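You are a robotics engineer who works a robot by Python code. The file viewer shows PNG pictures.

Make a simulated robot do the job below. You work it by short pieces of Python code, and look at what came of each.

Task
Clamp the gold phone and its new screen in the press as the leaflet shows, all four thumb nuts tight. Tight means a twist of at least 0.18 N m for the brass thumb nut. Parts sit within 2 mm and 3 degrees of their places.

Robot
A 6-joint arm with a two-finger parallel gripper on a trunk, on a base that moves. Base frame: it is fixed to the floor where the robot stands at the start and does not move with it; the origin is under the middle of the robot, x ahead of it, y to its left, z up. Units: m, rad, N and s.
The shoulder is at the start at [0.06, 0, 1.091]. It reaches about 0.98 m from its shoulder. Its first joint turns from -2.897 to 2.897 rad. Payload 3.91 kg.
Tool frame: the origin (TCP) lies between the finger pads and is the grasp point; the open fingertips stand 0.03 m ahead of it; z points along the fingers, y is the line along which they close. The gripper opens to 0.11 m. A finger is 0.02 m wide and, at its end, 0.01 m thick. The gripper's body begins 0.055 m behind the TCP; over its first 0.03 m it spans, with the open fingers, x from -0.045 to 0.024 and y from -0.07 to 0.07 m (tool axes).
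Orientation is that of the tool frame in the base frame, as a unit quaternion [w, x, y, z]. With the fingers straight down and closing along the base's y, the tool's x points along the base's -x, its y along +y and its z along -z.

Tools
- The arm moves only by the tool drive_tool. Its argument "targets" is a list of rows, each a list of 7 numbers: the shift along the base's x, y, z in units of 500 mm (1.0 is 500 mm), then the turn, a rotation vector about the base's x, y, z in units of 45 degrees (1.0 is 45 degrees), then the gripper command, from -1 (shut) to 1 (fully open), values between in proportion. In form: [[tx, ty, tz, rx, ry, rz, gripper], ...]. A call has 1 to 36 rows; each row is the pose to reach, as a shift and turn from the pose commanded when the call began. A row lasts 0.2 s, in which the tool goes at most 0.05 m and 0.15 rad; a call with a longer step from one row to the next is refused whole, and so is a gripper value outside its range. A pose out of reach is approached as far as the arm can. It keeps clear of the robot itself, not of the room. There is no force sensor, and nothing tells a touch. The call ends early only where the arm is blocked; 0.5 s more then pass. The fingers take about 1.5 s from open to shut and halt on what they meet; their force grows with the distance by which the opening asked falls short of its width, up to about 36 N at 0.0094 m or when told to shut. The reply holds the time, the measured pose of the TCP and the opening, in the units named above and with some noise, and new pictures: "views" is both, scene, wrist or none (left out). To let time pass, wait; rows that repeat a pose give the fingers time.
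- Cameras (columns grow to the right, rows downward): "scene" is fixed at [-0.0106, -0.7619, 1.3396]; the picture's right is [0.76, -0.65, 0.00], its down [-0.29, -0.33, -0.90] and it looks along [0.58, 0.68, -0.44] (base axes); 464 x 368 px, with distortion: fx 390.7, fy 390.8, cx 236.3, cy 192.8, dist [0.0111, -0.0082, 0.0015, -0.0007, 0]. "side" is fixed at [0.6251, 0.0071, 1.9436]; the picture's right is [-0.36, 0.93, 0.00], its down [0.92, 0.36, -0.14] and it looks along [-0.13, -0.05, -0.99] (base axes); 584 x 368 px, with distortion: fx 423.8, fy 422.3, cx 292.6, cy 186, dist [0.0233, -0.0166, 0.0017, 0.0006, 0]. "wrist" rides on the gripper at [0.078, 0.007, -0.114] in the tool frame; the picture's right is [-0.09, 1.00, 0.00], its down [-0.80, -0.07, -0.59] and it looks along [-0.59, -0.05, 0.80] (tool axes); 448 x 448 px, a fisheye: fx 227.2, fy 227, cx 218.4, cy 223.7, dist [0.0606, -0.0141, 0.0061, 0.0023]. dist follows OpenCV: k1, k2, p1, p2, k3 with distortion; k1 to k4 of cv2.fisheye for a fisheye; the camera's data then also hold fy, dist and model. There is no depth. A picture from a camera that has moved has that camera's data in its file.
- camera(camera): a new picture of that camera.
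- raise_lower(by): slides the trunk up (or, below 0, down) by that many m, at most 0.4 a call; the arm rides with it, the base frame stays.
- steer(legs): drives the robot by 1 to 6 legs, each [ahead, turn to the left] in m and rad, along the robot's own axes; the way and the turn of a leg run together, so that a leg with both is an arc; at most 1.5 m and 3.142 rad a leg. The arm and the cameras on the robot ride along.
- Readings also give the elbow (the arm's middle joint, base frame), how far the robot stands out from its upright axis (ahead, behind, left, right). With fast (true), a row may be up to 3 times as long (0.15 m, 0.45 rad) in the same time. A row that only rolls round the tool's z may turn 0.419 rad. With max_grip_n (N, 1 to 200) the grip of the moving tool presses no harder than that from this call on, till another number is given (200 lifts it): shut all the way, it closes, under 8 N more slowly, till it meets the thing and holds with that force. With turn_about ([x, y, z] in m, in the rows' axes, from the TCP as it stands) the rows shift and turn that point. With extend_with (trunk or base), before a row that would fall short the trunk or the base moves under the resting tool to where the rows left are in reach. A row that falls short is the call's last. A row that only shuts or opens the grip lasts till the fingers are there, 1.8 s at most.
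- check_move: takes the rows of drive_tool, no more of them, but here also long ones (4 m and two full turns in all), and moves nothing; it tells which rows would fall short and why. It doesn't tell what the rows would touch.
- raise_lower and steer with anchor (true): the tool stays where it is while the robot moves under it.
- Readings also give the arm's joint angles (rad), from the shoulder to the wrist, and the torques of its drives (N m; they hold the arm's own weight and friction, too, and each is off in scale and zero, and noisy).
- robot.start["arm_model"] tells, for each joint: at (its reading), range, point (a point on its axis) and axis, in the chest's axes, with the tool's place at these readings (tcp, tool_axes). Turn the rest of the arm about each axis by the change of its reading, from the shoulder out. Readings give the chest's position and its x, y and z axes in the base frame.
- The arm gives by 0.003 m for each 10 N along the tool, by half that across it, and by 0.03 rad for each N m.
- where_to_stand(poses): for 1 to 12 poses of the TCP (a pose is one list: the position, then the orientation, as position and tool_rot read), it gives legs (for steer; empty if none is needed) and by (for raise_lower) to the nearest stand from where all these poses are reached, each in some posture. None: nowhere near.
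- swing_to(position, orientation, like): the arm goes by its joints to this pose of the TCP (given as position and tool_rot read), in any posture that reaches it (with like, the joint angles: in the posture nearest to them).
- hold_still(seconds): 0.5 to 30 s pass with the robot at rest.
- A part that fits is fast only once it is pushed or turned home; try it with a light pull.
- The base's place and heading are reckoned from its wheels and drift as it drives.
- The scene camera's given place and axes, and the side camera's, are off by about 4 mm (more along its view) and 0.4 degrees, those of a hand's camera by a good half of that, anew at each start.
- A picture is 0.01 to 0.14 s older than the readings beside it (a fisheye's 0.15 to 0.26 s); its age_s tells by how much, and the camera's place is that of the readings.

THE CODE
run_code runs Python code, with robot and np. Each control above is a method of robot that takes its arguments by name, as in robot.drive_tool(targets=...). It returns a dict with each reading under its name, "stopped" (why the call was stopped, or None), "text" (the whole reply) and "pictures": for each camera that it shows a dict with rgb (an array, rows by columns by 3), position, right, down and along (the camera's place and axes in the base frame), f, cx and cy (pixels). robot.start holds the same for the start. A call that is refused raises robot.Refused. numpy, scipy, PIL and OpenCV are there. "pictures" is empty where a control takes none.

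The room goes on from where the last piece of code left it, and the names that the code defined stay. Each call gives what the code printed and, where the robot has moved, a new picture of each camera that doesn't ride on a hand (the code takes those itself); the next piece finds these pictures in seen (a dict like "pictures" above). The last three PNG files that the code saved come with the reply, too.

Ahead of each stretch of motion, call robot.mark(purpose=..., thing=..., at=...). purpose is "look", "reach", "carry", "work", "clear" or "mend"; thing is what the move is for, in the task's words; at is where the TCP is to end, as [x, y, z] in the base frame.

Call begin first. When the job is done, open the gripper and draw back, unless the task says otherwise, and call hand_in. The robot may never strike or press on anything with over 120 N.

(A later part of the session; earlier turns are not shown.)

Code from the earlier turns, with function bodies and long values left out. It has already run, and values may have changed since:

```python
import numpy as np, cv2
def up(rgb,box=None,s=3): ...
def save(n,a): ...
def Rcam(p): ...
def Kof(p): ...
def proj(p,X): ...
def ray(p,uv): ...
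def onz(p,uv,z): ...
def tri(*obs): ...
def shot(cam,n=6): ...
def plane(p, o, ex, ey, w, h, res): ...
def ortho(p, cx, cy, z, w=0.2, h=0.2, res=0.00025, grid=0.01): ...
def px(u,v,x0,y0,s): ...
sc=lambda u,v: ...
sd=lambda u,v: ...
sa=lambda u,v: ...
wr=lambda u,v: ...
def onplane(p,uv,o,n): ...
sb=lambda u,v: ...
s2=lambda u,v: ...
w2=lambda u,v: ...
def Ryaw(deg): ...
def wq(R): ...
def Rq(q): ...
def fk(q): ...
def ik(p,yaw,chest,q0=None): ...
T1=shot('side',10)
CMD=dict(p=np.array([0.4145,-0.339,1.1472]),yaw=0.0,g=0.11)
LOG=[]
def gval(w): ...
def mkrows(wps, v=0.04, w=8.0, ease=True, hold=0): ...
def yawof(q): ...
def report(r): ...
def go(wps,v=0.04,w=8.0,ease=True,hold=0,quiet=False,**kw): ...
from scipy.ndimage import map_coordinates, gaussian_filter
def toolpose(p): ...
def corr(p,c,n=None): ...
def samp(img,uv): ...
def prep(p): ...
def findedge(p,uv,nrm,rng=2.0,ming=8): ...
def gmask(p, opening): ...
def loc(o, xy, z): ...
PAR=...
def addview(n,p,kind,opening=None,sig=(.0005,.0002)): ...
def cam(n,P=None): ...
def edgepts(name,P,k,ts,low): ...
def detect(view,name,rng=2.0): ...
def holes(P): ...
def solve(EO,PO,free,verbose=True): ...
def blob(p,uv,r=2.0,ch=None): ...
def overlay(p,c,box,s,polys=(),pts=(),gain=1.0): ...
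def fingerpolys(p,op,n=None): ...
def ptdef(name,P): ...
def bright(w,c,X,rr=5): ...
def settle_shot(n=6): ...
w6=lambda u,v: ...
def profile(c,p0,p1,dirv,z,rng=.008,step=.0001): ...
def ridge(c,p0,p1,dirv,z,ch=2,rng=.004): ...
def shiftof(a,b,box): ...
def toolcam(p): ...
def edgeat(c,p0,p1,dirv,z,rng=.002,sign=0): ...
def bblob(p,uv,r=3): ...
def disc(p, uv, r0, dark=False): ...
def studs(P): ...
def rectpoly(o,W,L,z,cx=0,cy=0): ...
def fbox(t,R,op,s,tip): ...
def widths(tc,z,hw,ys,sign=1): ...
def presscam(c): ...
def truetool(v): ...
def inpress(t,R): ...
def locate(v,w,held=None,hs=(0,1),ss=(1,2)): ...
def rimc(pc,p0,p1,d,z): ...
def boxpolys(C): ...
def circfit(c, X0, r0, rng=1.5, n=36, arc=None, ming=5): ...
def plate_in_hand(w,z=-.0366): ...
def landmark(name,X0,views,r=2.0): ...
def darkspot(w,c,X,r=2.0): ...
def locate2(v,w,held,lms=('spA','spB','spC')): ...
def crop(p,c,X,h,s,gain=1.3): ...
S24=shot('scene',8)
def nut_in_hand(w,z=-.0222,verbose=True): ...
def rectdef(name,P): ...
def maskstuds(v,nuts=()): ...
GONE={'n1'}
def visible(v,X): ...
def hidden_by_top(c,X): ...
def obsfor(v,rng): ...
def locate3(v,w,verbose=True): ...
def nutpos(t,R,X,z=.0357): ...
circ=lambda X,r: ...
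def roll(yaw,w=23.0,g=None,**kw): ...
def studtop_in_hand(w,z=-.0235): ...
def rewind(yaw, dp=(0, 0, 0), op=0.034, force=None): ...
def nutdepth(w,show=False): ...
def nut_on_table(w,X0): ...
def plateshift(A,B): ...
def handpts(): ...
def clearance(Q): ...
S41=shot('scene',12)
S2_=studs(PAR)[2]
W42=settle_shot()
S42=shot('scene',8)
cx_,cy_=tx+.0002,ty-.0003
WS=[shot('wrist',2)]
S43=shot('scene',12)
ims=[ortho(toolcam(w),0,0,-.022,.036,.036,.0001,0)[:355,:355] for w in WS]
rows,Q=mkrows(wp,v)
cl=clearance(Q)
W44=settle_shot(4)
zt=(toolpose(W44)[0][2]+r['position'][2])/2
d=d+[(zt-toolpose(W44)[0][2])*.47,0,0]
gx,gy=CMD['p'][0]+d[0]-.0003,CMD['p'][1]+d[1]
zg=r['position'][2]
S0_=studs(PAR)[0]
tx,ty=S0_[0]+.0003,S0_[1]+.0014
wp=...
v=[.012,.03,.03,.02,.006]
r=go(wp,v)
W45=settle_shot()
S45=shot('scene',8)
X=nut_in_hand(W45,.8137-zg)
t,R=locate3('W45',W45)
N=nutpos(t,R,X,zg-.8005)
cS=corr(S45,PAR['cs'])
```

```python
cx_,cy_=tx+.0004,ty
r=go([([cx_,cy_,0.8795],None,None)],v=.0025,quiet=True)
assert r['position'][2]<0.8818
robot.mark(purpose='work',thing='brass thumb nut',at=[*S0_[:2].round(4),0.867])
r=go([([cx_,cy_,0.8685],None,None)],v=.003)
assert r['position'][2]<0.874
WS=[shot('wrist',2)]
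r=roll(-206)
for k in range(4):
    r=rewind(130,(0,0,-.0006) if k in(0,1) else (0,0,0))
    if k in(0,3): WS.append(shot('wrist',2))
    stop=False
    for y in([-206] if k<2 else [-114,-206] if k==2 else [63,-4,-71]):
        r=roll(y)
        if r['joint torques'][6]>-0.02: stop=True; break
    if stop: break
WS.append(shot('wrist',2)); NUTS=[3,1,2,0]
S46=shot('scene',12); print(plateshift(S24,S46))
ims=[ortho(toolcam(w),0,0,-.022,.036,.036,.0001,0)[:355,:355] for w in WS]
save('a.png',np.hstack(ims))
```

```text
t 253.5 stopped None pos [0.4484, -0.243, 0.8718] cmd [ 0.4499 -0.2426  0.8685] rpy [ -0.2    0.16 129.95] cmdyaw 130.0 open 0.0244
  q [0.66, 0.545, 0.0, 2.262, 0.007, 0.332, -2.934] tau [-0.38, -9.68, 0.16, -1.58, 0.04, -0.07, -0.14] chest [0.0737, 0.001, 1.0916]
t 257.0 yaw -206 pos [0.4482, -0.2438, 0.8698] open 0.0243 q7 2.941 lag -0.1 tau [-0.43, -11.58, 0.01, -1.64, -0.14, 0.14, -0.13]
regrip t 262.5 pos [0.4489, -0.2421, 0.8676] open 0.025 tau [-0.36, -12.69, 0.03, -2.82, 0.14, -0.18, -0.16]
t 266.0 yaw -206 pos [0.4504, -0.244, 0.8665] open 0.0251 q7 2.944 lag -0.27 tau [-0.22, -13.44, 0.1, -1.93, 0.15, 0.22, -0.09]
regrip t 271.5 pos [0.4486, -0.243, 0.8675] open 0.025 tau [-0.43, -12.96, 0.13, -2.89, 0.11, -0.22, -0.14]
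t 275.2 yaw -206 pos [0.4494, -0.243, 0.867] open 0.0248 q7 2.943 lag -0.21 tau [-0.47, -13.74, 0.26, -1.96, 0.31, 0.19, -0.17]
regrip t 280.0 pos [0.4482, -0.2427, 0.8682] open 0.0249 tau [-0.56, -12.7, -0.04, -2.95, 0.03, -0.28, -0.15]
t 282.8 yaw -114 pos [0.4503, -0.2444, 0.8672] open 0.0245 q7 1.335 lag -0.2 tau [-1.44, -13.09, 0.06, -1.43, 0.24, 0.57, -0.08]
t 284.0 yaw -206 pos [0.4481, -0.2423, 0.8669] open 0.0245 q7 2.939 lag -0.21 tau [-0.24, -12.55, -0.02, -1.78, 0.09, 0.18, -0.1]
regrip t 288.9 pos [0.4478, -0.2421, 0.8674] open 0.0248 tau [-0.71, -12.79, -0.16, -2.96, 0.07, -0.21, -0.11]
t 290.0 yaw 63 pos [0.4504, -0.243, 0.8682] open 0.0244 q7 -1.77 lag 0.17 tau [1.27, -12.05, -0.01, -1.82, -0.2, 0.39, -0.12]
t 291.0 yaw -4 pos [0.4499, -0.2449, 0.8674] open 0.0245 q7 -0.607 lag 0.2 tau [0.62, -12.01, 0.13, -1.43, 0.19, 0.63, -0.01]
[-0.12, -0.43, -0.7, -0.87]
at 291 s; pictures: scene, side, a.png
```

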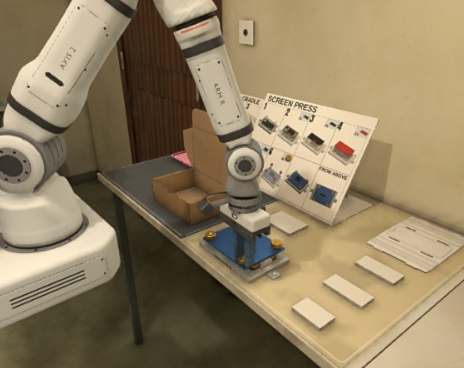

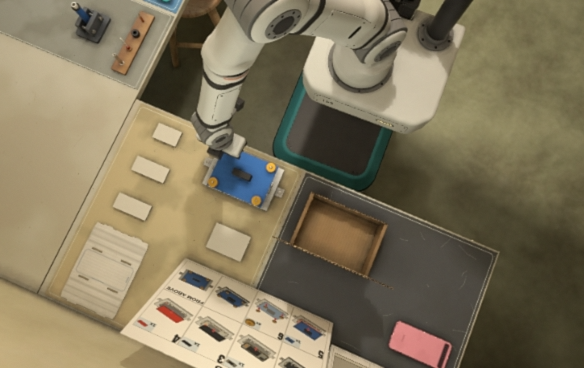

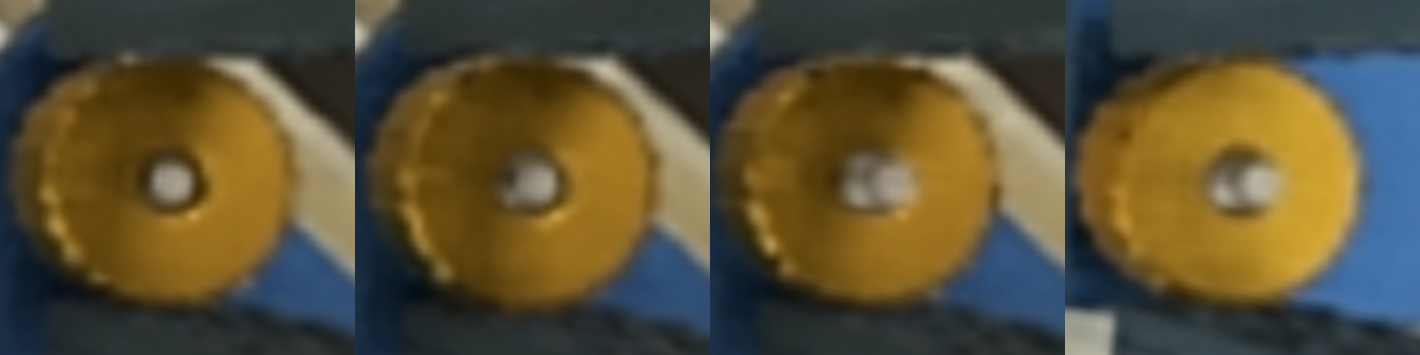

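```python
free7=[l[1]['joint torques'][6] for l in LOG[:45]]; print('free tau7',np.mean(free7).round(3),np.std(free7).round(3))
T0_=float(np.mean(free7))
def twist(r,n=2):
    v=[r['joint torques'][6]]+[robot.hold_still(seconds=0.5)['joint torques'][6] for i in range(n)]
    print('   twist',np.round(np.array(v)-T0_,2)); return float(np.mean(v)-T0_)
robot.mark(purpose='work',thing='brass thumb nut',at=[*S0_[:2].round(4),0.867])
y=CMD['yaw']
for k in range(5):
    y-=22; r=roll(y,max_grip_n=28); tw=twist(r)
    if tw>.27: break
```

```text
free tau7 -0.125 0.03
t 291.8 yaw -26.0 pos [0.4495, -0.2447, 0.8674] open 0.0246 q7 -0.197 lag -0.14 tau [-0.43, -12.47, 0.1, -1.13, 0.45, 0.47, -0.04]
   twist [0.09 0.12 0.18]
t 293.4 yaw -48.0 pos [0.4479, -0.2423, 0.8683] open 0.025 q7 0.176 lag 0.32 tau [-0.16, -13.21, 0.04, -2.65, 0.22, -0.15, 0.0]
   twist [ 0.13  0.08 -0.02]
t 295.1 yaw -70.0 pos [0.4492, -0.2416, 0.8671] open 0.0247 q7 0.56 lag 0.61 tau [-0.16, -12.5, -0.03, -2.72, 0.25, -0.09, 0.08]
   twist [0.21 0.21 0.01]
t 296.7 yaw -92.0 pos [0.4497, -0.2418, 0.8671] open 0.0244 q7 0.942 lag 0.55 tau [1.27, -13.08, -0.05, -1.98, 0.14, 0.1, -0.04]
   twist [ 0.09  0.01 -0.05]
t 298.2 yaw -114.0 pos [0.4491, -0.2438, 0.8667] open 0.0249 q7 1.321 lag 0.34 tau [0.14, -11.86, -0.02, -1.45, -0.08, 0.45, -0.08]
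   twist [0.05 0.06 0.11]
at 299 s; pictures: scene, side
```

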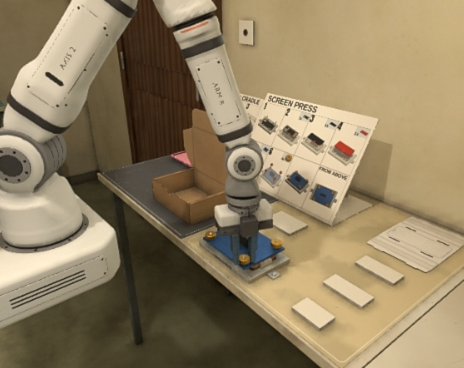

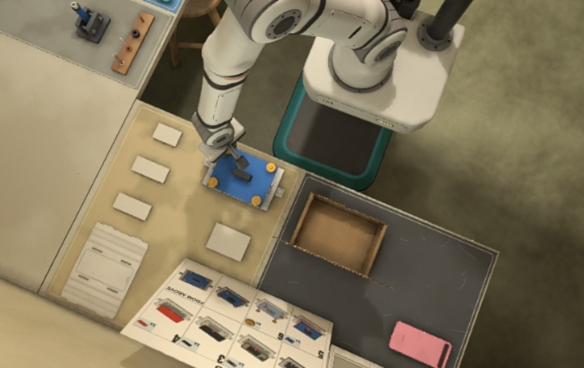

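```python
WS=[shot('wrist',2)]; YS=[CMD['yaw']]; y=CMD['yaw']
for k in range(6):
    y-=2; r=roll(y,max_grip_n=200); tw=r['joint torques'][6]-T0_; print('    twist',round(tw,2)); WS.append(shot('wrist',2)); YS.append(y)
    if tw>.33: break
def knurl(w):
    tc=toolcam(w); prep(tc); O,ro,eo,no=circfit(tc,[0,-.0005,-.022],.0119,2.5,arc=np.linspace(-150,-30,25))
    a=np.radians(np.arange(-160,-20,.5)); R_=np.arange(-.001,.0016,.0001)
    X=O+(ro+R_)[:,None,None]*np.stack([np.cos(a),np.sin(a),0*a],-1)[None]
    return samp(prep(tc),proj(tc,X))
K=[knurl(w) for w in WS]
save('a.png',np.vstack([cv2.resize(np.clip(k,0,255).astype(np.uint8),None,fx=4,fy=4) for k in K]))
```

```text
t 299.7 yaw -116.0 pos [0.4493, -0.2435, 0.8667] open 0.0247 q7 1.358 lag 0.22 tau [0.0, -12.64, 0.05, -1.53, -0.1, 0.7, -0.16]
    twist -0.03
t 300.2 yaw -118.0 pos [0.4492, -0.2439, 0.8668] open 0.0243 q7 1.389 lag 0.06 tau [0.63, -13.01, 0.01, -2.04, 0.03, 0.36, -0.13]
    twist -0.0
t 300.8 yaw -120.0 pos [0.4493, -0.2436, 0.8668] open 0.0243 q7 1.424 lag -0.16 tau [0.35, -11.93, -0.03, -1.27, 0.1, 0.58, -0.12]
    twist 0.01
t 301.2 yaw -122.0 pos [0.4492, -0.2438, 0.8668] open 0.0242 q7 1.443 lag 0.42 tau [0.87, -12.63, -0.09, -1.55, 0.0, 0.27, -0.06]
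    twist 0.07
t 301.9 yaw -124.0 pos [0.4491, -0.2439, 0.8668] open 0.024 q7 1.499 lag 0.3 tau [-0.48, -12.51, -0.02, -1.48, 0.24, 0.4, -0.03]
    twist 0.1
t 302.3 yaw -126.0 pos [0.4492, -0.2437, 0.8668] open 0.0242 q7 1.527 lag 0.7 tau [-0.09, -12.75, -0.04, -1.57, 0.36, 0.22, 0.09]
    twist 0.22
at 302 s; pictures: scene, side, a.png
```

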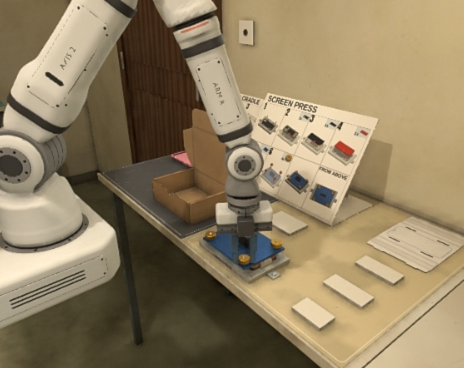

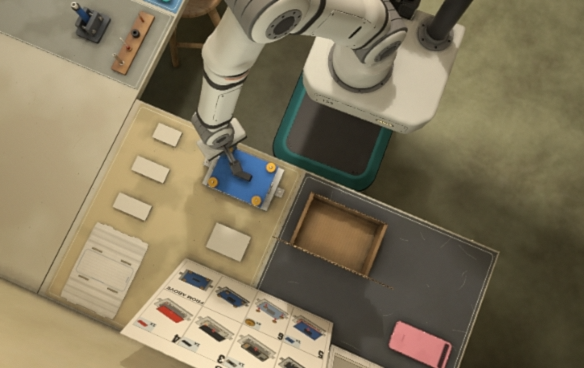

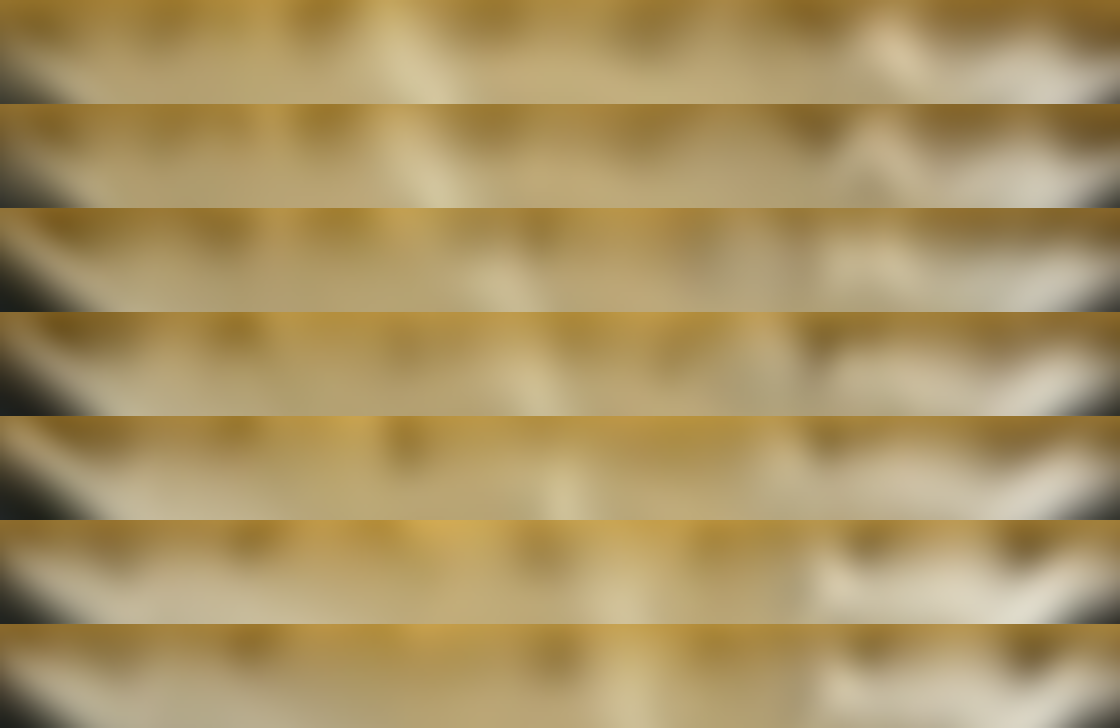

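```python
WS=[shot('wrist',2)]
for k in range(4):
    y-=2; r=roll(y); tw=r['joint torques'][6]-T0_; print('    twist',round(tw,2)); WS.append(shot('wrist',2))
    if tw>.33: break
K=[knurl(w) for w in WS]
save('a.png',np.vstack([cv2.resize(np.clip(k,0,255).astype(np.uint8),None,fx=4,fy=4) for k in K]))
```

```text
t 302.7 yaw -128.0 pos [0.4495, -0.2435, 0.8668] open 0.0243 q7 1.56 lag 0.81 tau [0.04, -12.11, 0.14, -0.78, 0.32, 0.7, 0.08]
    twist 0.21
t 303.1 yaw -130.0 pos [0.4493, -0.2437, 0.8669] open 0.0243 q7 1.588 lag 0.93 tau [1.04, -12.39, 0.08, -0.63, 0.45, 0.66, 0.12]
    twist 0.25
t 303.7 yaw -132.0 pos [0.4494, -0.2438, 0.8669] open 0.0244 q7 1.62 lag 0.61 tau [1.02, -12.0, -0.08, -0.61, 0.27, 0.73, 0.13]
    twist 0.26
t 304.1 yaw -134.0 pos [0.449, -0.244, 0.8669] open 0.0246 q7 1.648 lag 0.78 tau [0.78, -12.22, 0.03, -0.71, 0.45, 0.66, 0.08]
    twist 0.21
at 304 s; pictures: scene, side, a.png
```

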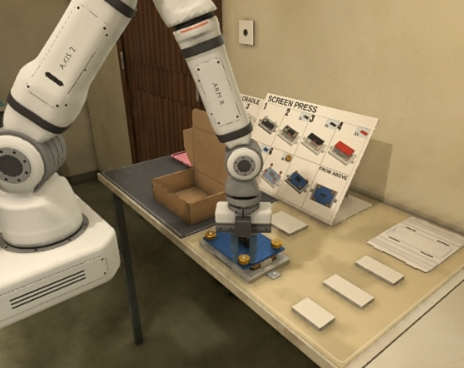

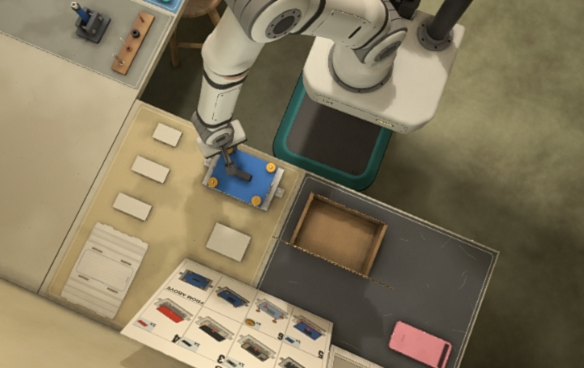

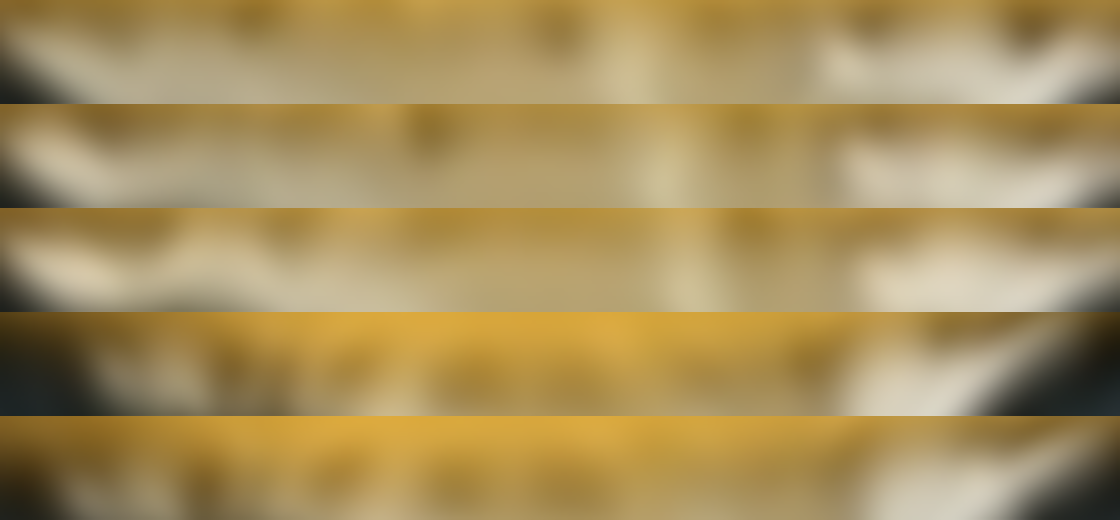

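```python
def knurlphase(w,verbose=True,Ns=(20,)):
    tc=toolcam(w); prep(tc); z=-.0225
    # centre from the nut's gold silhouette, far side
    a=np.radians(np.arange(-150,-29,1.)); rr=np.arange(.008,.016,.00005); O=np.array([-.0003,-.0008,z])
    for it in range(3):
        X=O+rr[None,:,None]*np.stack([np.cos(a),np.sin(a),0*a],-1)[:,None]
        I=samp(prep(tc),proj(tc,X)); g=(I[...,0]-I[...,2])/(I.sum(-1)+30)
        gi=np.median(g[:,:30],1)[:,None]; go_=np.median(g[:,-25:],1)[:,None]
        Rr=rr[0]+np.clip((g-go_)/(gi-go_),0,1).sum(1)*.00005
        A=np.c_[np.cos(a),np.sin(a)]; c=np.linalg.lstsq(A,Rr-.0121,rcond=None)[0]; O[:2]+=c
    res=Rr-gaussian_filter(Rr,9,mode='nearest'); win=np.hanning(len(a))
    yaw=np.degrees(np.arctan2(*toolpose(w)[1][[1,0],0]))-180+90   # turn of the level tool frame from the base axes
    out=[]
    for N in Ns:
        c=(res*win*np.exp(1j*N*a)).sum()/win.sum()*2; out.append((N,round(abs(c)*1000,3),round(float((np.degrees(np.angle(c))/N+yaw)%(360/N)),1)))
    if verbose: print('knurl (teeth, amplitude mm, phase deg)',out)
    return out
Wa=settle_shot(4); knurlphase(Wa,Ns=(16,18,20,22,24))
r=roll(-178); print('twist',r['joint torques'][6]-T0_)
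Wb=settle_shot(4); knurlphase(Wb,Ns=(16,18,20,22,24))
def worldortho(w,X,z=.8455): return ortho(corr(w,PAR['cw']),X[0],X[1],z,.04,.04,.00007,0)
save('a.png',np.hstack([worldortho(w,S0_) for w in(Wa,Wb)]))
```

```text
tool [ 0.4492 -0.2446  0.8683] rpy [ 0.05 -0.6   0.42] read [0.449, -0.244, 0.8669] open 0.0245 tau [0.47, -12.01, 0.16, -0.93, 0.01, 0.44, 0.13]
knurl (teeth, amplitude mm, phase deg) [(16, np.float64(0.043), 16.5), (18, np.float64(0.067), 18.6), (20, np.float64(0.07), 3.4), (22, np.float64(0.051), 9.1), (24, np.float64(0.055), 14.1)]
t 305.4 yaw -178 pos [0.4499, -0.2441, 0.8672] open 0.0248 q7 2.45 lag 0.2 tau [-1.76, -12.09, -0.02, -2.05, 0.49, 0.25, -0.14]
twist -0.014888888888888924
tool [ 0.4486 -0.2436  0.8681] rpy [-0.21 -0.17 -0.18] read [0.45, -0.2441, 0.8672] open 0.0248 tau [-1.53, -12.15, 0.12, -1.94, 0.56, 0.32, -0.12]
knurl (teeth, amplitude mm, phase deg) [(16, np.float64(0.23), 18.5), (18, np.float64(0.192), 16.7), (20, np.float64(0.172), 16.0), (22, np.float64(0.151), 15.5), (24, np.float64(0.109), 14.5)]
at 306 s; pictures: scene, side, a.png
```

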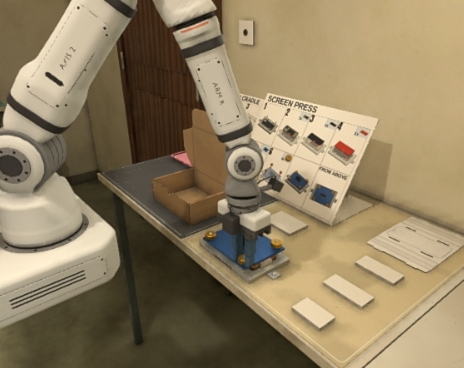

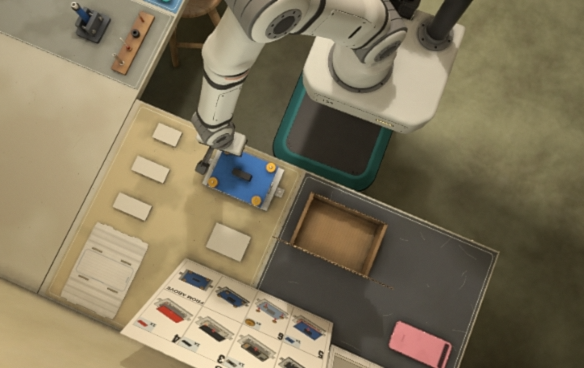

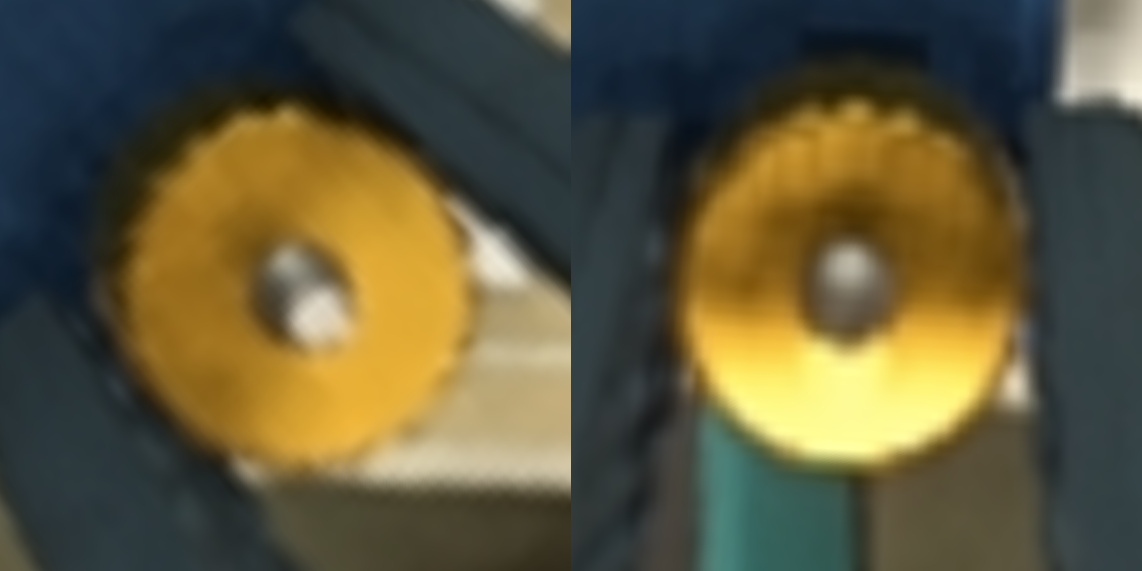

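```python
def goto_nut(p,yaw,name='brass thumb nut'):
    robot.mark(purpose='clear',thing=name,at=[*CMD['p'][:2].round(4),0.895])
    go([(None,None,0.037)],quiet=True)
    robot.mark(purpose='reach',thing=name,at=[float(x) for x in p])
    a=CMD['p'].copy(); p=np.array(p); y0=CMD['yaw']; d=yaw-y0
    wp=[([a[0],a[1],0.89],y0+.2*d,None),([*((a+p)/2)[:2],0.90],y0+.55*d,None),([p[0],p[1],0.89],y0+.9*d,None),(p,yaw,0.034)]
    v=[.012,.025,.025,.009]
    rows,Q=mkrows(wp,v); cl=clearance(Q); print(len(rows),'clearance',cl.min().round(3)); assert cl.min()>.012
    go(wp,v)
    r=go([(None,None,0.0)],max_grip_n=200); assert .023<r['opening']<.026
    return r
def tighten(main,lim,need=.215):
    robot.mark(purpose='work',thing='brass thumb nut',at=[float(x) for x in CMD['p']])
    y=CMD['yaw']-main; r=roll(y,w=15); print('    twist',round(r['joint torques'][6]-T0_,2))
    for k in range(8):
        tw=r['joint torques'][6]-T0_
        if tw>.17:
            tw=twist(r,1)
            if tw>need: return True
        if y-5<lim: break
        y-=5; r=roll(y); print('    twist',round(r['joint torques'][6]-T0_,2))
    return False
goto_nut([0.5508,-0.1234,0.8672],10)
print(tighten(75,-105))
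```

```text
25 clearance 0.032
t 312.0 stopped None pos [0.5489, -0.1242, 0.8668] cmd [ 0.5508 -0.1234  0.8672] rpy [ 0.25  0.21 10.1 ] cmdyaw 10.0 open 0.0336
  q [0.293, 0.6, 0.0, 2.147, 0.007, 0.396, -0.476] tau [-0.39, -14.26, 0.12, -2.95, -0.03, -0.17, -0.09] chest [0.0741, 0.0008, 1.0914]
t 312.8 stopped None pos [0.5499, -0.1233, 0.8678] cmd [ 0.5508 -0.1234  0.8672] rpy [ 0.36  0.2  10.1 ] cmdyaw 10.0 open 0.0246
  q [0.291, 0.6, 0.0, 2.147, 0.009, 0.398, -0.476] tau [0.75, -14.11, 0.02, -3.5, -0.23, -0.43, -0.09] chest [0.074, 0.0011, 1.0914]
t 314.2 yaw -65.0 pos [0.5503, -0.1233, 0.8681] open 0.025 q7 0.84 lag 0.26 tau [0.9, -13.54, 0.06, -2.47, 0.14, 0.06, 0.05]
    twist 0.18
   twist [0.18 0.14]
t 315.3 yaw -70.0 pos [0.5497, -0.1232, 0.8691] open 0.0244 q7 0.93 lag 0.11 tau [1.03, -13.42, 0.12, -3.15, 0.06, -0.18, -0.06]
    twist 0.07
t 315.8 yaw -75.0 pos [0.5503, -0.1226, 0.8676] open 0.0244 q7 1.011 lag 0.19 tau [1.03, -13.02, 0.04, -2.72, 0.05, 0.1, -0.1]
    twist 0.03
t 316.7 yaw -80.0 pos [0.5504, -0.1226, 0.8677] open 0.0243 q7 1.1 lag 0.2 tau [-0.29, -14.8, 0.05, -3.54, 0.31, -0.22, 0.0]
    twist 0.13
t 317.3 yaw -85.0 pos [0.5504, -0.1227, 0.8678] open 0.0248 q7 1.178 lag 0.78 tau [-0.29, -14.56, -0.04, -3.76, 0.51, -0.26, 0.18]
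    twist 0.31
   twist [0.31 0.26]
True
at 318 s; pictures: scene, side
```

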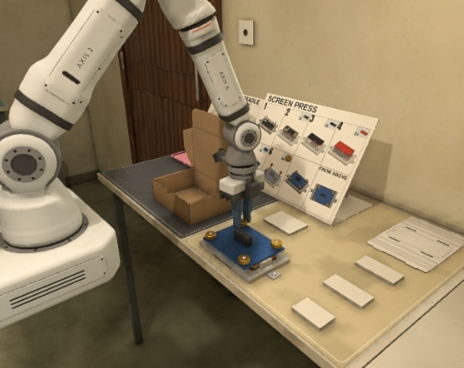

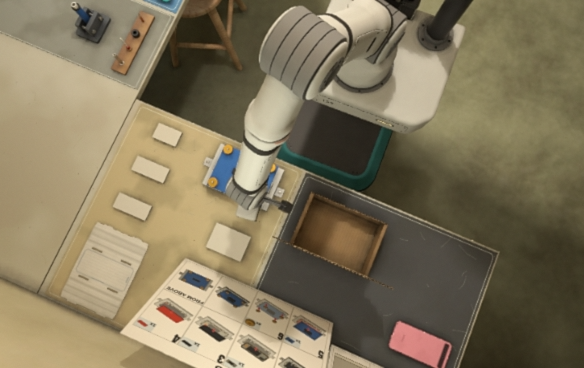

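```python
goto_nut([0.5467,-0.2468,0.8672],80)
robot.mark(purpose='work',thing='brass thumb nut',at=[0.546,-0.247,0.867])
for y in(-40,-100):
    r=roll(y,w=20); print('    twist',round(r['joint torques'][6]-T0_,2))
print(tighten(45,-199))
Sx=shot('scene',10); print(plateshift(S24,Sx))
```

```text
23 clearance 0.029
t 323.5 stopped None pos [0.5453, -0.2481, 0.868] cmd [ 0.5467 -0.2468  0.8672] rpy [1.600e-01 1.000e-02 7.993e+01] cmdyaw 80.0 open 0.0343
  q [0.541, 0.66, 0.0, 1.998, 0.0, 0.483, -1.937] tau [-0.23, -15.61, 0.06, -3.33, 0.13, -0.21, -0.14] chest [0.074, 0.0009, 1.0914]
t 324.3 stopped None pos [0.5453, -0.2481, 0.8677] cmd [ 0.5467 -0.2468  0.8672] rpy [1.600e-01 1.000e-02 8.002e+01] cmdyaw 80.0 open 0.0247
  q [0.541, 0.661, 0.0, 1.998, 0.0, 0.483, -1.937] tau [-0.41, -15.22, 0.0, -3.44, 0.13, -0.14, -0.17] chest [0.0741, 0.0008, 1.0914]
t 326.0 yaw -40 pos [0.5466, -0.2481, 0.8677] open 0.0247 q7 0.157 lag -0.26 tau [-0.61, -16.01, -0.02, -4.22, 0.16, -0.27, -0.14]
    twist -0.01
t 327.0 yaw -100 pos [0.5464, -0.2477, 0.8678] open 0.0242 q7 1.197 lag 0.52 tau [0.65, -15.91, 0.12, -4.33, 0.51, -0.36, 0.15]
    twist 0.28
t 328.2 yaw -145.0 pos [0.547, -0.2479, 0.8681] open 0.0249 q7 1.983 lag 0.28 tau [-0.3, -15.15, 0.09, -3.65, 0.06, -0.5, 0.04]
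    twist 0.17
t 329.3 yaw -150.0 pos [0.5471, -0.2479, 0.8681] open 0.0245 q7 2.072 lag 0.18 tau [-0.88, -14.95, 0.07, -2.59, 0.01, 0.0, -0.04]
    twist 0.09
t 329.9 yaw -155.0 pos [0.547, -0.2479, 0.868] open 0.0245 q7 2.162 lag 0.03 tau [-0.84, -14.83, 0.12, -2.4, 0.23, 0.25, -0.09]
    twist 0.04
t 330.4 yaw -160.0 pos [0.5469, -0.2479, 0.868] open 0.0244 q7 2.239 lag 0.82 tau [-0.75, -13.25, 0.07, -2.31, 0.47, 0.33, 0.05]
    twist 0.18
   twist [0.18 0.14]
t 331.4 yaw -165.0 pos [0.5468, -0.248, 0.8679] open 0.0246 q7 2.332 lag 0.49 tau [-0.56, -14.8, 0.0, -2.54, 0.61, 0.28, 0.1]
    twist 0.23
   twist [0.23 0.1 ]
t 332.4 yaw -170.0 pos [0.5466, -0.248, 0.8679] open 0.0251 q7 2.423 lag 0.28 tau [-0.51, -14.61, 0.06, -3.51, 0.37, -0.05, 0.02]
    twist 0.15
t 332.9 yaw -175.0 pos [0.5467, -0.248, 0.8679] open 0.0251 q7 2.506 lag 0.57 tau [-0.25, -14.53, 0.11, -3.63, 0.29, -0.13, -0.01]
    twist 0.12
t 333.4 yaw -180.0 pos [0.5454, -0.2479, 0.8675] open 0.0247 q7 2.602 lag 0.17 tau [-1.09, -14.81, 0.03, -2.57, 0.35, 0.06, -0.05]
    twist 0.08
t 334.0 yaw -185.0 pos [0.5459, -0.247, 0.8682] open 0.0244 q7 2.695 lag -0.04 tau [-0.85, -14.95, 0.19, -2.59, -0.02, 0.15, -0.07]
    twist 0.06
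False
[-0.51, -0.63, -0.95, -0.59]
at 334 s; pictures: scene, side
```

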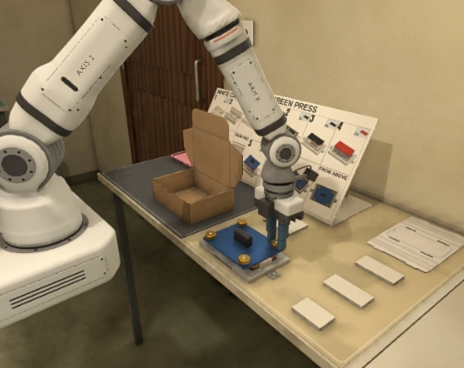

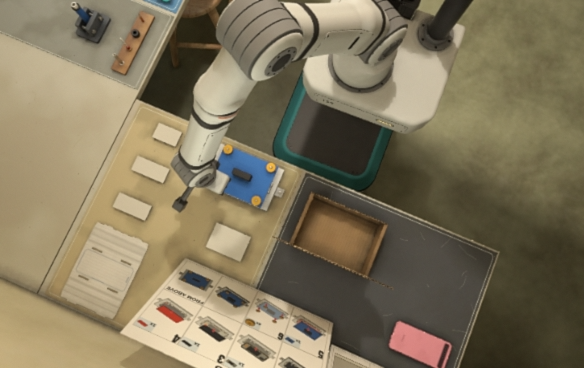

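```python
goto_nut([0.4541,-0.1194,0.8672],-20)
robot.mark(purpose='work',thing='brass thumb nut',at=[0.4535,-0.12,0.867])
y=CMD['yaw']-75; r=roll(y,w=15); rec=[(y,r['opening'],r['joint torques'][6]-T0_)]
for k in range(8):
    if rec[-1][2]>.235: break
    y-=5; r=roll(y); rec.append((y,r['opening'],r['joint torques'][6]-T0_))
print(np.round(rec,4)); twist(r,1)
Sx=shot('scene',10); print(plateshift(S24,Sx))
```

```text
23 clearance 0.091
t 339.6 stopped None pos [0.4535, -0.1193, 0.8681] cmd [ 0.4541 -0.1194  0.8672] rpy [ -0.15   0.21 -20.04] cmdyaw -20.0 open 0.0346
  q [0.358, 0.494, 0.0, 2.426, -0.012, 0.225, 0.003] tau [-0.13, -11.71, -0.05, -2.16, 0.15, -0.24, -0.14] chest [0.074, 0.0008, 1.0914]
t 340.3 stopped None pos [0.4535, -0.1191, 0.868] cmd [ 0.4541 -0.1194  0.8672] rpy [ -0.15   0.21 -20.04] cmdyaw -20.0 open 0.024
  q [0.358, 0.494, 0.0, 2.426, -0.01, 0.223, 0.0] tau [0.3, -11.43, 0.02, -2.18, -0.05, -0.18, -0.14] chest [0.074, 0.0009, 1.0914]
t 341.8 yaw -95.0 pos [0.4537, -0.1206, 0.8677] open 0.0248 q7 1.278 lag -0.09 tau [0.86, -11.1, -0.08, -0.92, 0.21, 0.28, -0.02]
t 342.3 yaw -100.0 pos [0.4537, -0.1206, 0.8677] open 0.0246 q7 1.391 lag -0.04 tau [-0.42, -11.35, -0.03, -1.59, 0.06, 0.19, -0.1]
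t 343.0 yaw -105.0 pos [0.4537, -0.1209, 0.8678] open 0.0242 q7 1.461 lag 0.1 tau [-0.56, -10.61, 0.01, -1.47, 0.2, 0.26, -0.03]
t 343.5 yaw -110.0 pos [0.4538, -0.1202, 0.8679] open 0.0242 q7 1.541 lag 0.52 tau [-0.35, -11.59, 0.03, -1.19, 0.36, 0.27, 0.09]
t 343.9 yaw -115.0 pos [0.4537, -0.1205, 0.8679] open 0.0245 q7 1.618 lag 0.94 tau [0.36, -10.75, 0.15, -0.72, 0.39, 0.38, 0.15]
[[-9.500e+01  2.480e-02  1.051e-01]
 [-1.000e+02  2.460e-02  2.510e-02]
 [-1.050e+02  2.420e-02  9.510e-02]
 [-1.100e+02  2.420e-02  2.151e-01]
 [-1.150e+02  2.450e-02  2.751e-01]]
   twist [0.28 0.13]
[-0.48, -0.52, -0.67, -0.59]
at 344 s; pictures: scene, side
```

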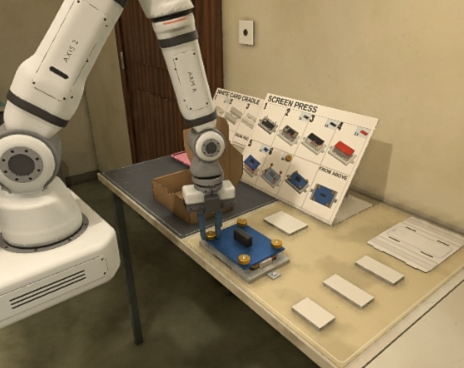

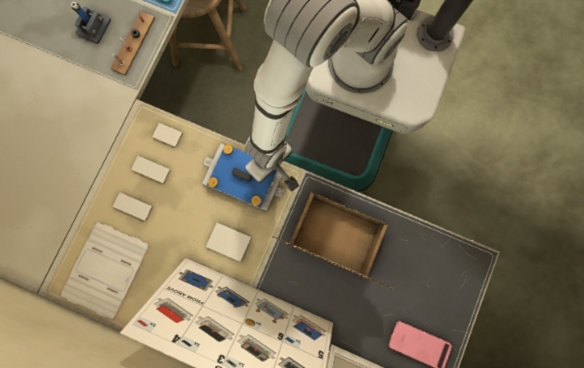

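```python
goto_nut([0.4506,-0.2432,0.8672],-92)
robot.mark(purpose='work',thing='brass thumb nut',at=[0.449,-0.244,0.867])
y=CMD['yaw']; rec=[]
for k in range(6):
    y-=4; r=roll(y); rec.append((y,r['opening'],r['joint torques'][6]-T0_))
    if rec[-1][2]>.235: break
np.set_printoptions(suppress=True); print(np.round(rec,4))
```

```text
11 clearance 0.105
t 348.0 stopped None pos [0.4496, -0.2437, 0.8672] cmd [ 0.4506 -0.2432  0.8672] rpy [ 8.000e-02  8.000e-02 -9.227e+01] cmdyaw -92.0 open 0.0339
  q [0.658, 0.555, 0.0, 2.258, 0.003, 0.328, 0.948] tau [-0.56, -12.71, 0.01, -2.65, 0.01, -0.25, -0.1] chest [0.074, 0.0008, 1.0914]
t 348.8 stopped None pos [0.4501, -0.2438, 0.8669] cmd [ 0.4506 -0.2432  0.8672] rpy [  0.     0.   -92.27] cmdyaw -92.0 open 0.0248
  q [0.658, 0.557, 0.0, 2.257, 0.003, 0.328, 0.948] tau [-0.26, -12.87, 0.01, -2.53, 0.24, 0.02, -0.25] chest [0.0741, 0.0008, 1.0914]
t 349.5 yaw -96.0 pos [0.4492, -0.2426, 0.8676] open 0.0241 q7 1.005 lag 0.56 tau [1.23, -12.33, 0.09, -2.23, 0.1, 0.12, -0.04]
t 350.1 yaw -100.0 pos [0.4498, -0.2436, 0.8667] open 0.0241 q7 1.063 lag 0.52 tau [1.21, -13.04, -0.07, -2.67, 0.28, 0.07, 0.06]
t 350.6 yaw -104.0 pos [0.4499, -0.2436, 0.8668] open 0.0242 q7 1.134 lag 0.67 tau [0.12, -13.19, -0.07, -2.73, 0.52, -0.1, 0.16]
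[[ -96.        0.0241    0.0851]
 [-100.        0.0241    0.1851]
 [-104.        0.0242    0.2851]]
at 351 s; pictures: scene, side
```

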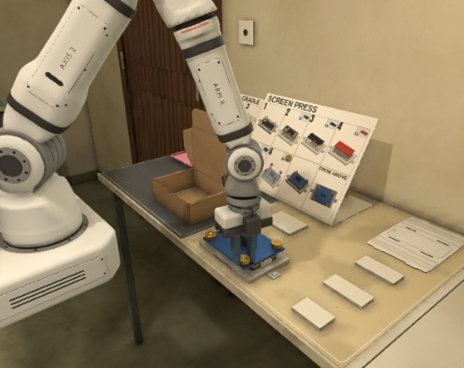

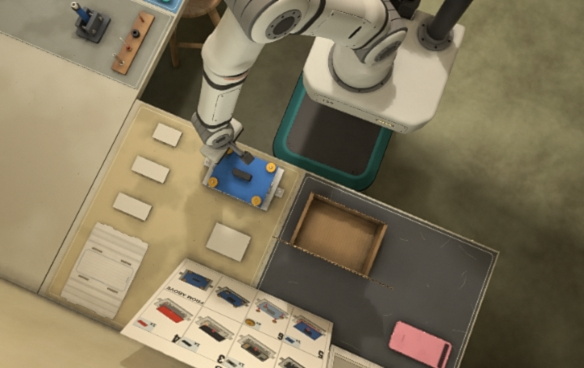

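```python
robot.mark(purpose='clear',thing='press',at=[0.44,-0.24,1.02])
go([(None,None,0.038)],quiet=True)
r=go([([0.4506,-0.2432,0.90],-100,None),([0.445,-0.24,1.02],-92,0.11)],v=[.015,.035],hold=2)
WF=settle_shot(); SF_=shot('scene',12); TF=shot('side',12)
print(plateshift(S24,SF_))
save('a.png',np.hstack([up(SF_['rgb'],(195,215,295,285),7),up(WF['rgb'],(205,10,345,130),490/120)[:490]]))
save('b.png',np.vstack([up(T1['rgb'],(30,90,510,368),2),up(TF['rgb'],(30,90,510,368),2)]))
for nm,box in dict(box=(290,190,390,280),pink=(385,318,455,366),leaflet=(130,275,330,360),card=(60,222,150,322),block=(148,118,186,150)).items(): print(nm,shiftof(T1,TF,box))
print('stands',shiftof(S24,SF_,(320,272,378,310)),shiftof(S24,SF_,(352,252,408,286)),shiftof(S41,SF_,(262,208,310,236)))
addview('TF',TF,'ct'); PAR['top_old']=PAR['top'].copy()
t,R=locate3('WF',WF,False); cF=cam('WF')
save('c.png',ortho(cF,.4995,-.184,.832,.24,.16,.0002,.01))
```

```text
t 353.1 stopped None pos [0.4443, -0.2403, 1.0212] cmd [ 0.445 -0.24   1.02 ] rpy [  0.16   0.   -92.27] cmdyaw -92.0 open 0.1102
  q [0.665, 0.199, 0.0, 2.208, 0.007, 0.731, 0.941] tau [-0.67, -9.53, -0.05, -4.9, 0.02, -0.09, -0.1] chest [0.074, 0.0008, 1.0914]
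tool [ 0.4445 -0.2408  1.0217] rpy [ 0.05 -0.23 -0.34] read [0.4443, -0.2402, 1.0211] open 0.1102 tau [-0.27, -9.5, 0.08, -4.48, 0.07, -0.19, -0.14]
[-0.44, -0.52, -0.77, -0.6]
box (array([-0.01,  0.01], dtype=float32), 0.966)
pink (array([-0.02,  0.02], dtype=float32), 0.998)
leaflet (array([-0.02,  0.03], dtype=float32), 0.992)
card (array([ 0.3 , -0.08], dtype=float32), 0.707)
block (array([0.01, 0.01], dtype=float32), 0.998)
stands (array([ 0.01, -0.02], dtype=float32), 0.995) (array([-0.01, -0.  ], dtype=float32), 0.971) (array([-0.08, -0.01], dtype=float32), 0.903)
  true tool [ 0.4442 -0.2413  1.0212] minus cmd [-0.8 -1.3  1.2] tilt [ 0.06 -0.17 -0.28]
at 354 s; pictures: scene, side, a.png, b.png, c.png
```

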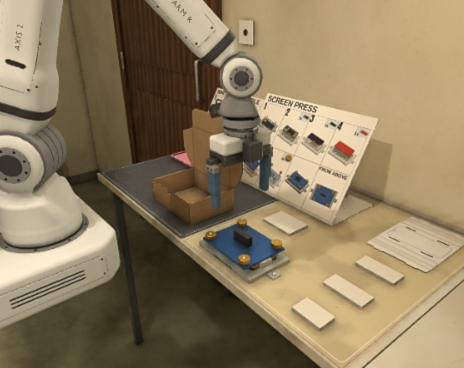

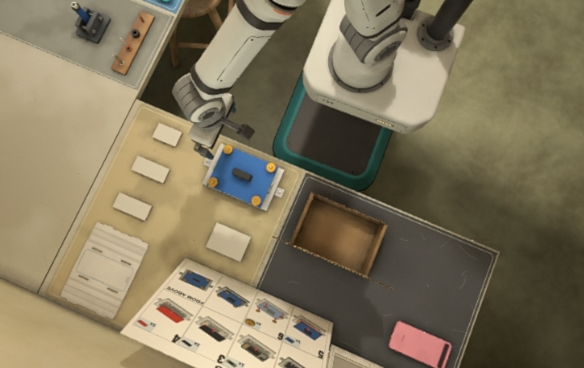

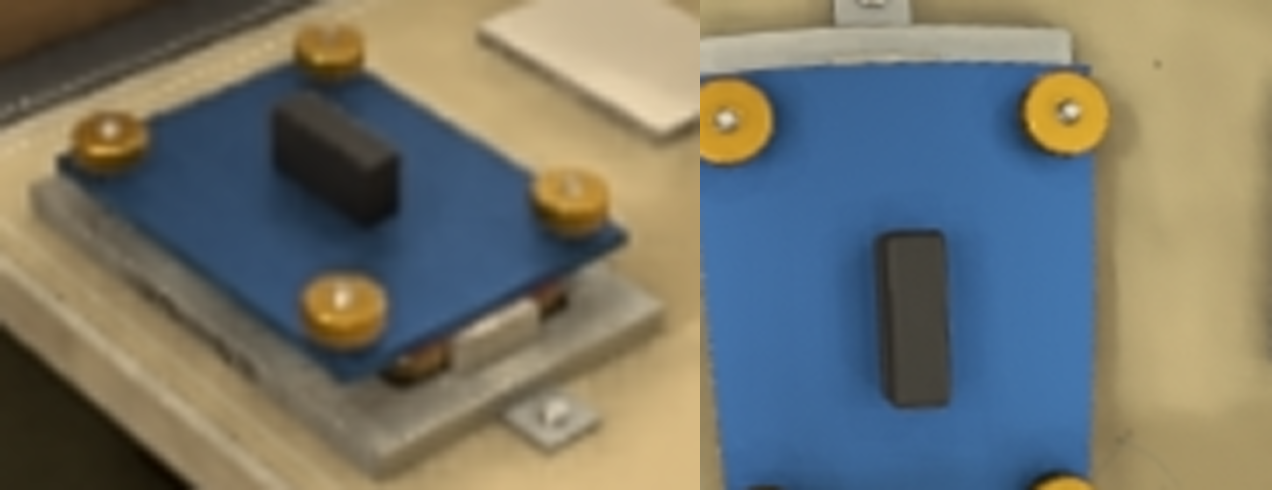

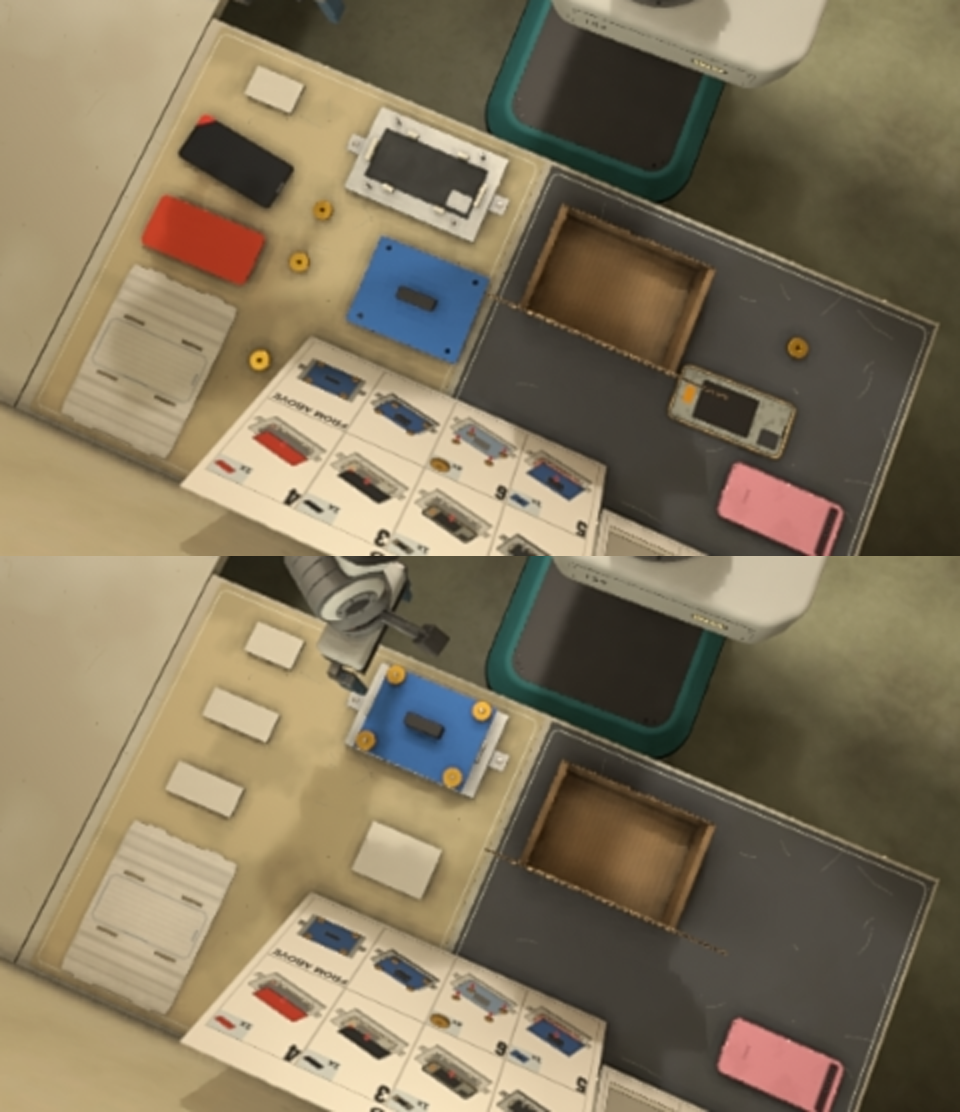

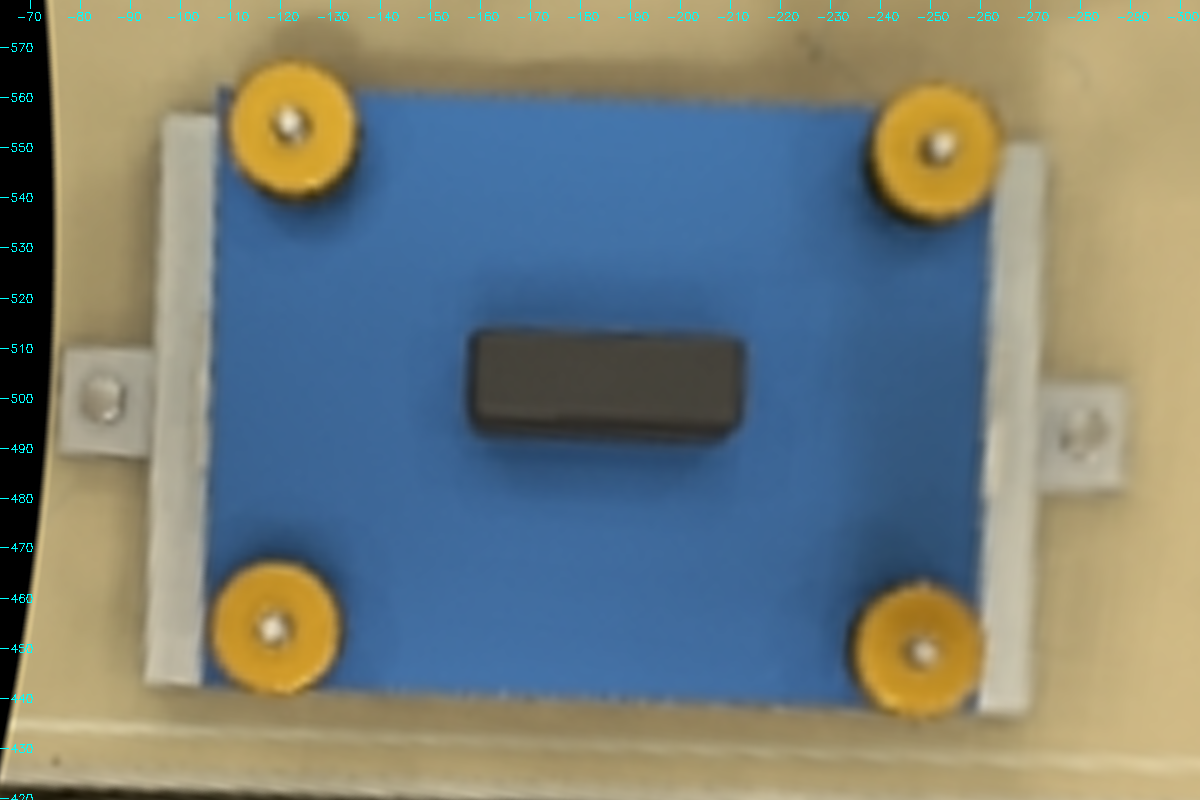

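Request:
hand_in()

```text
Handed in.
```

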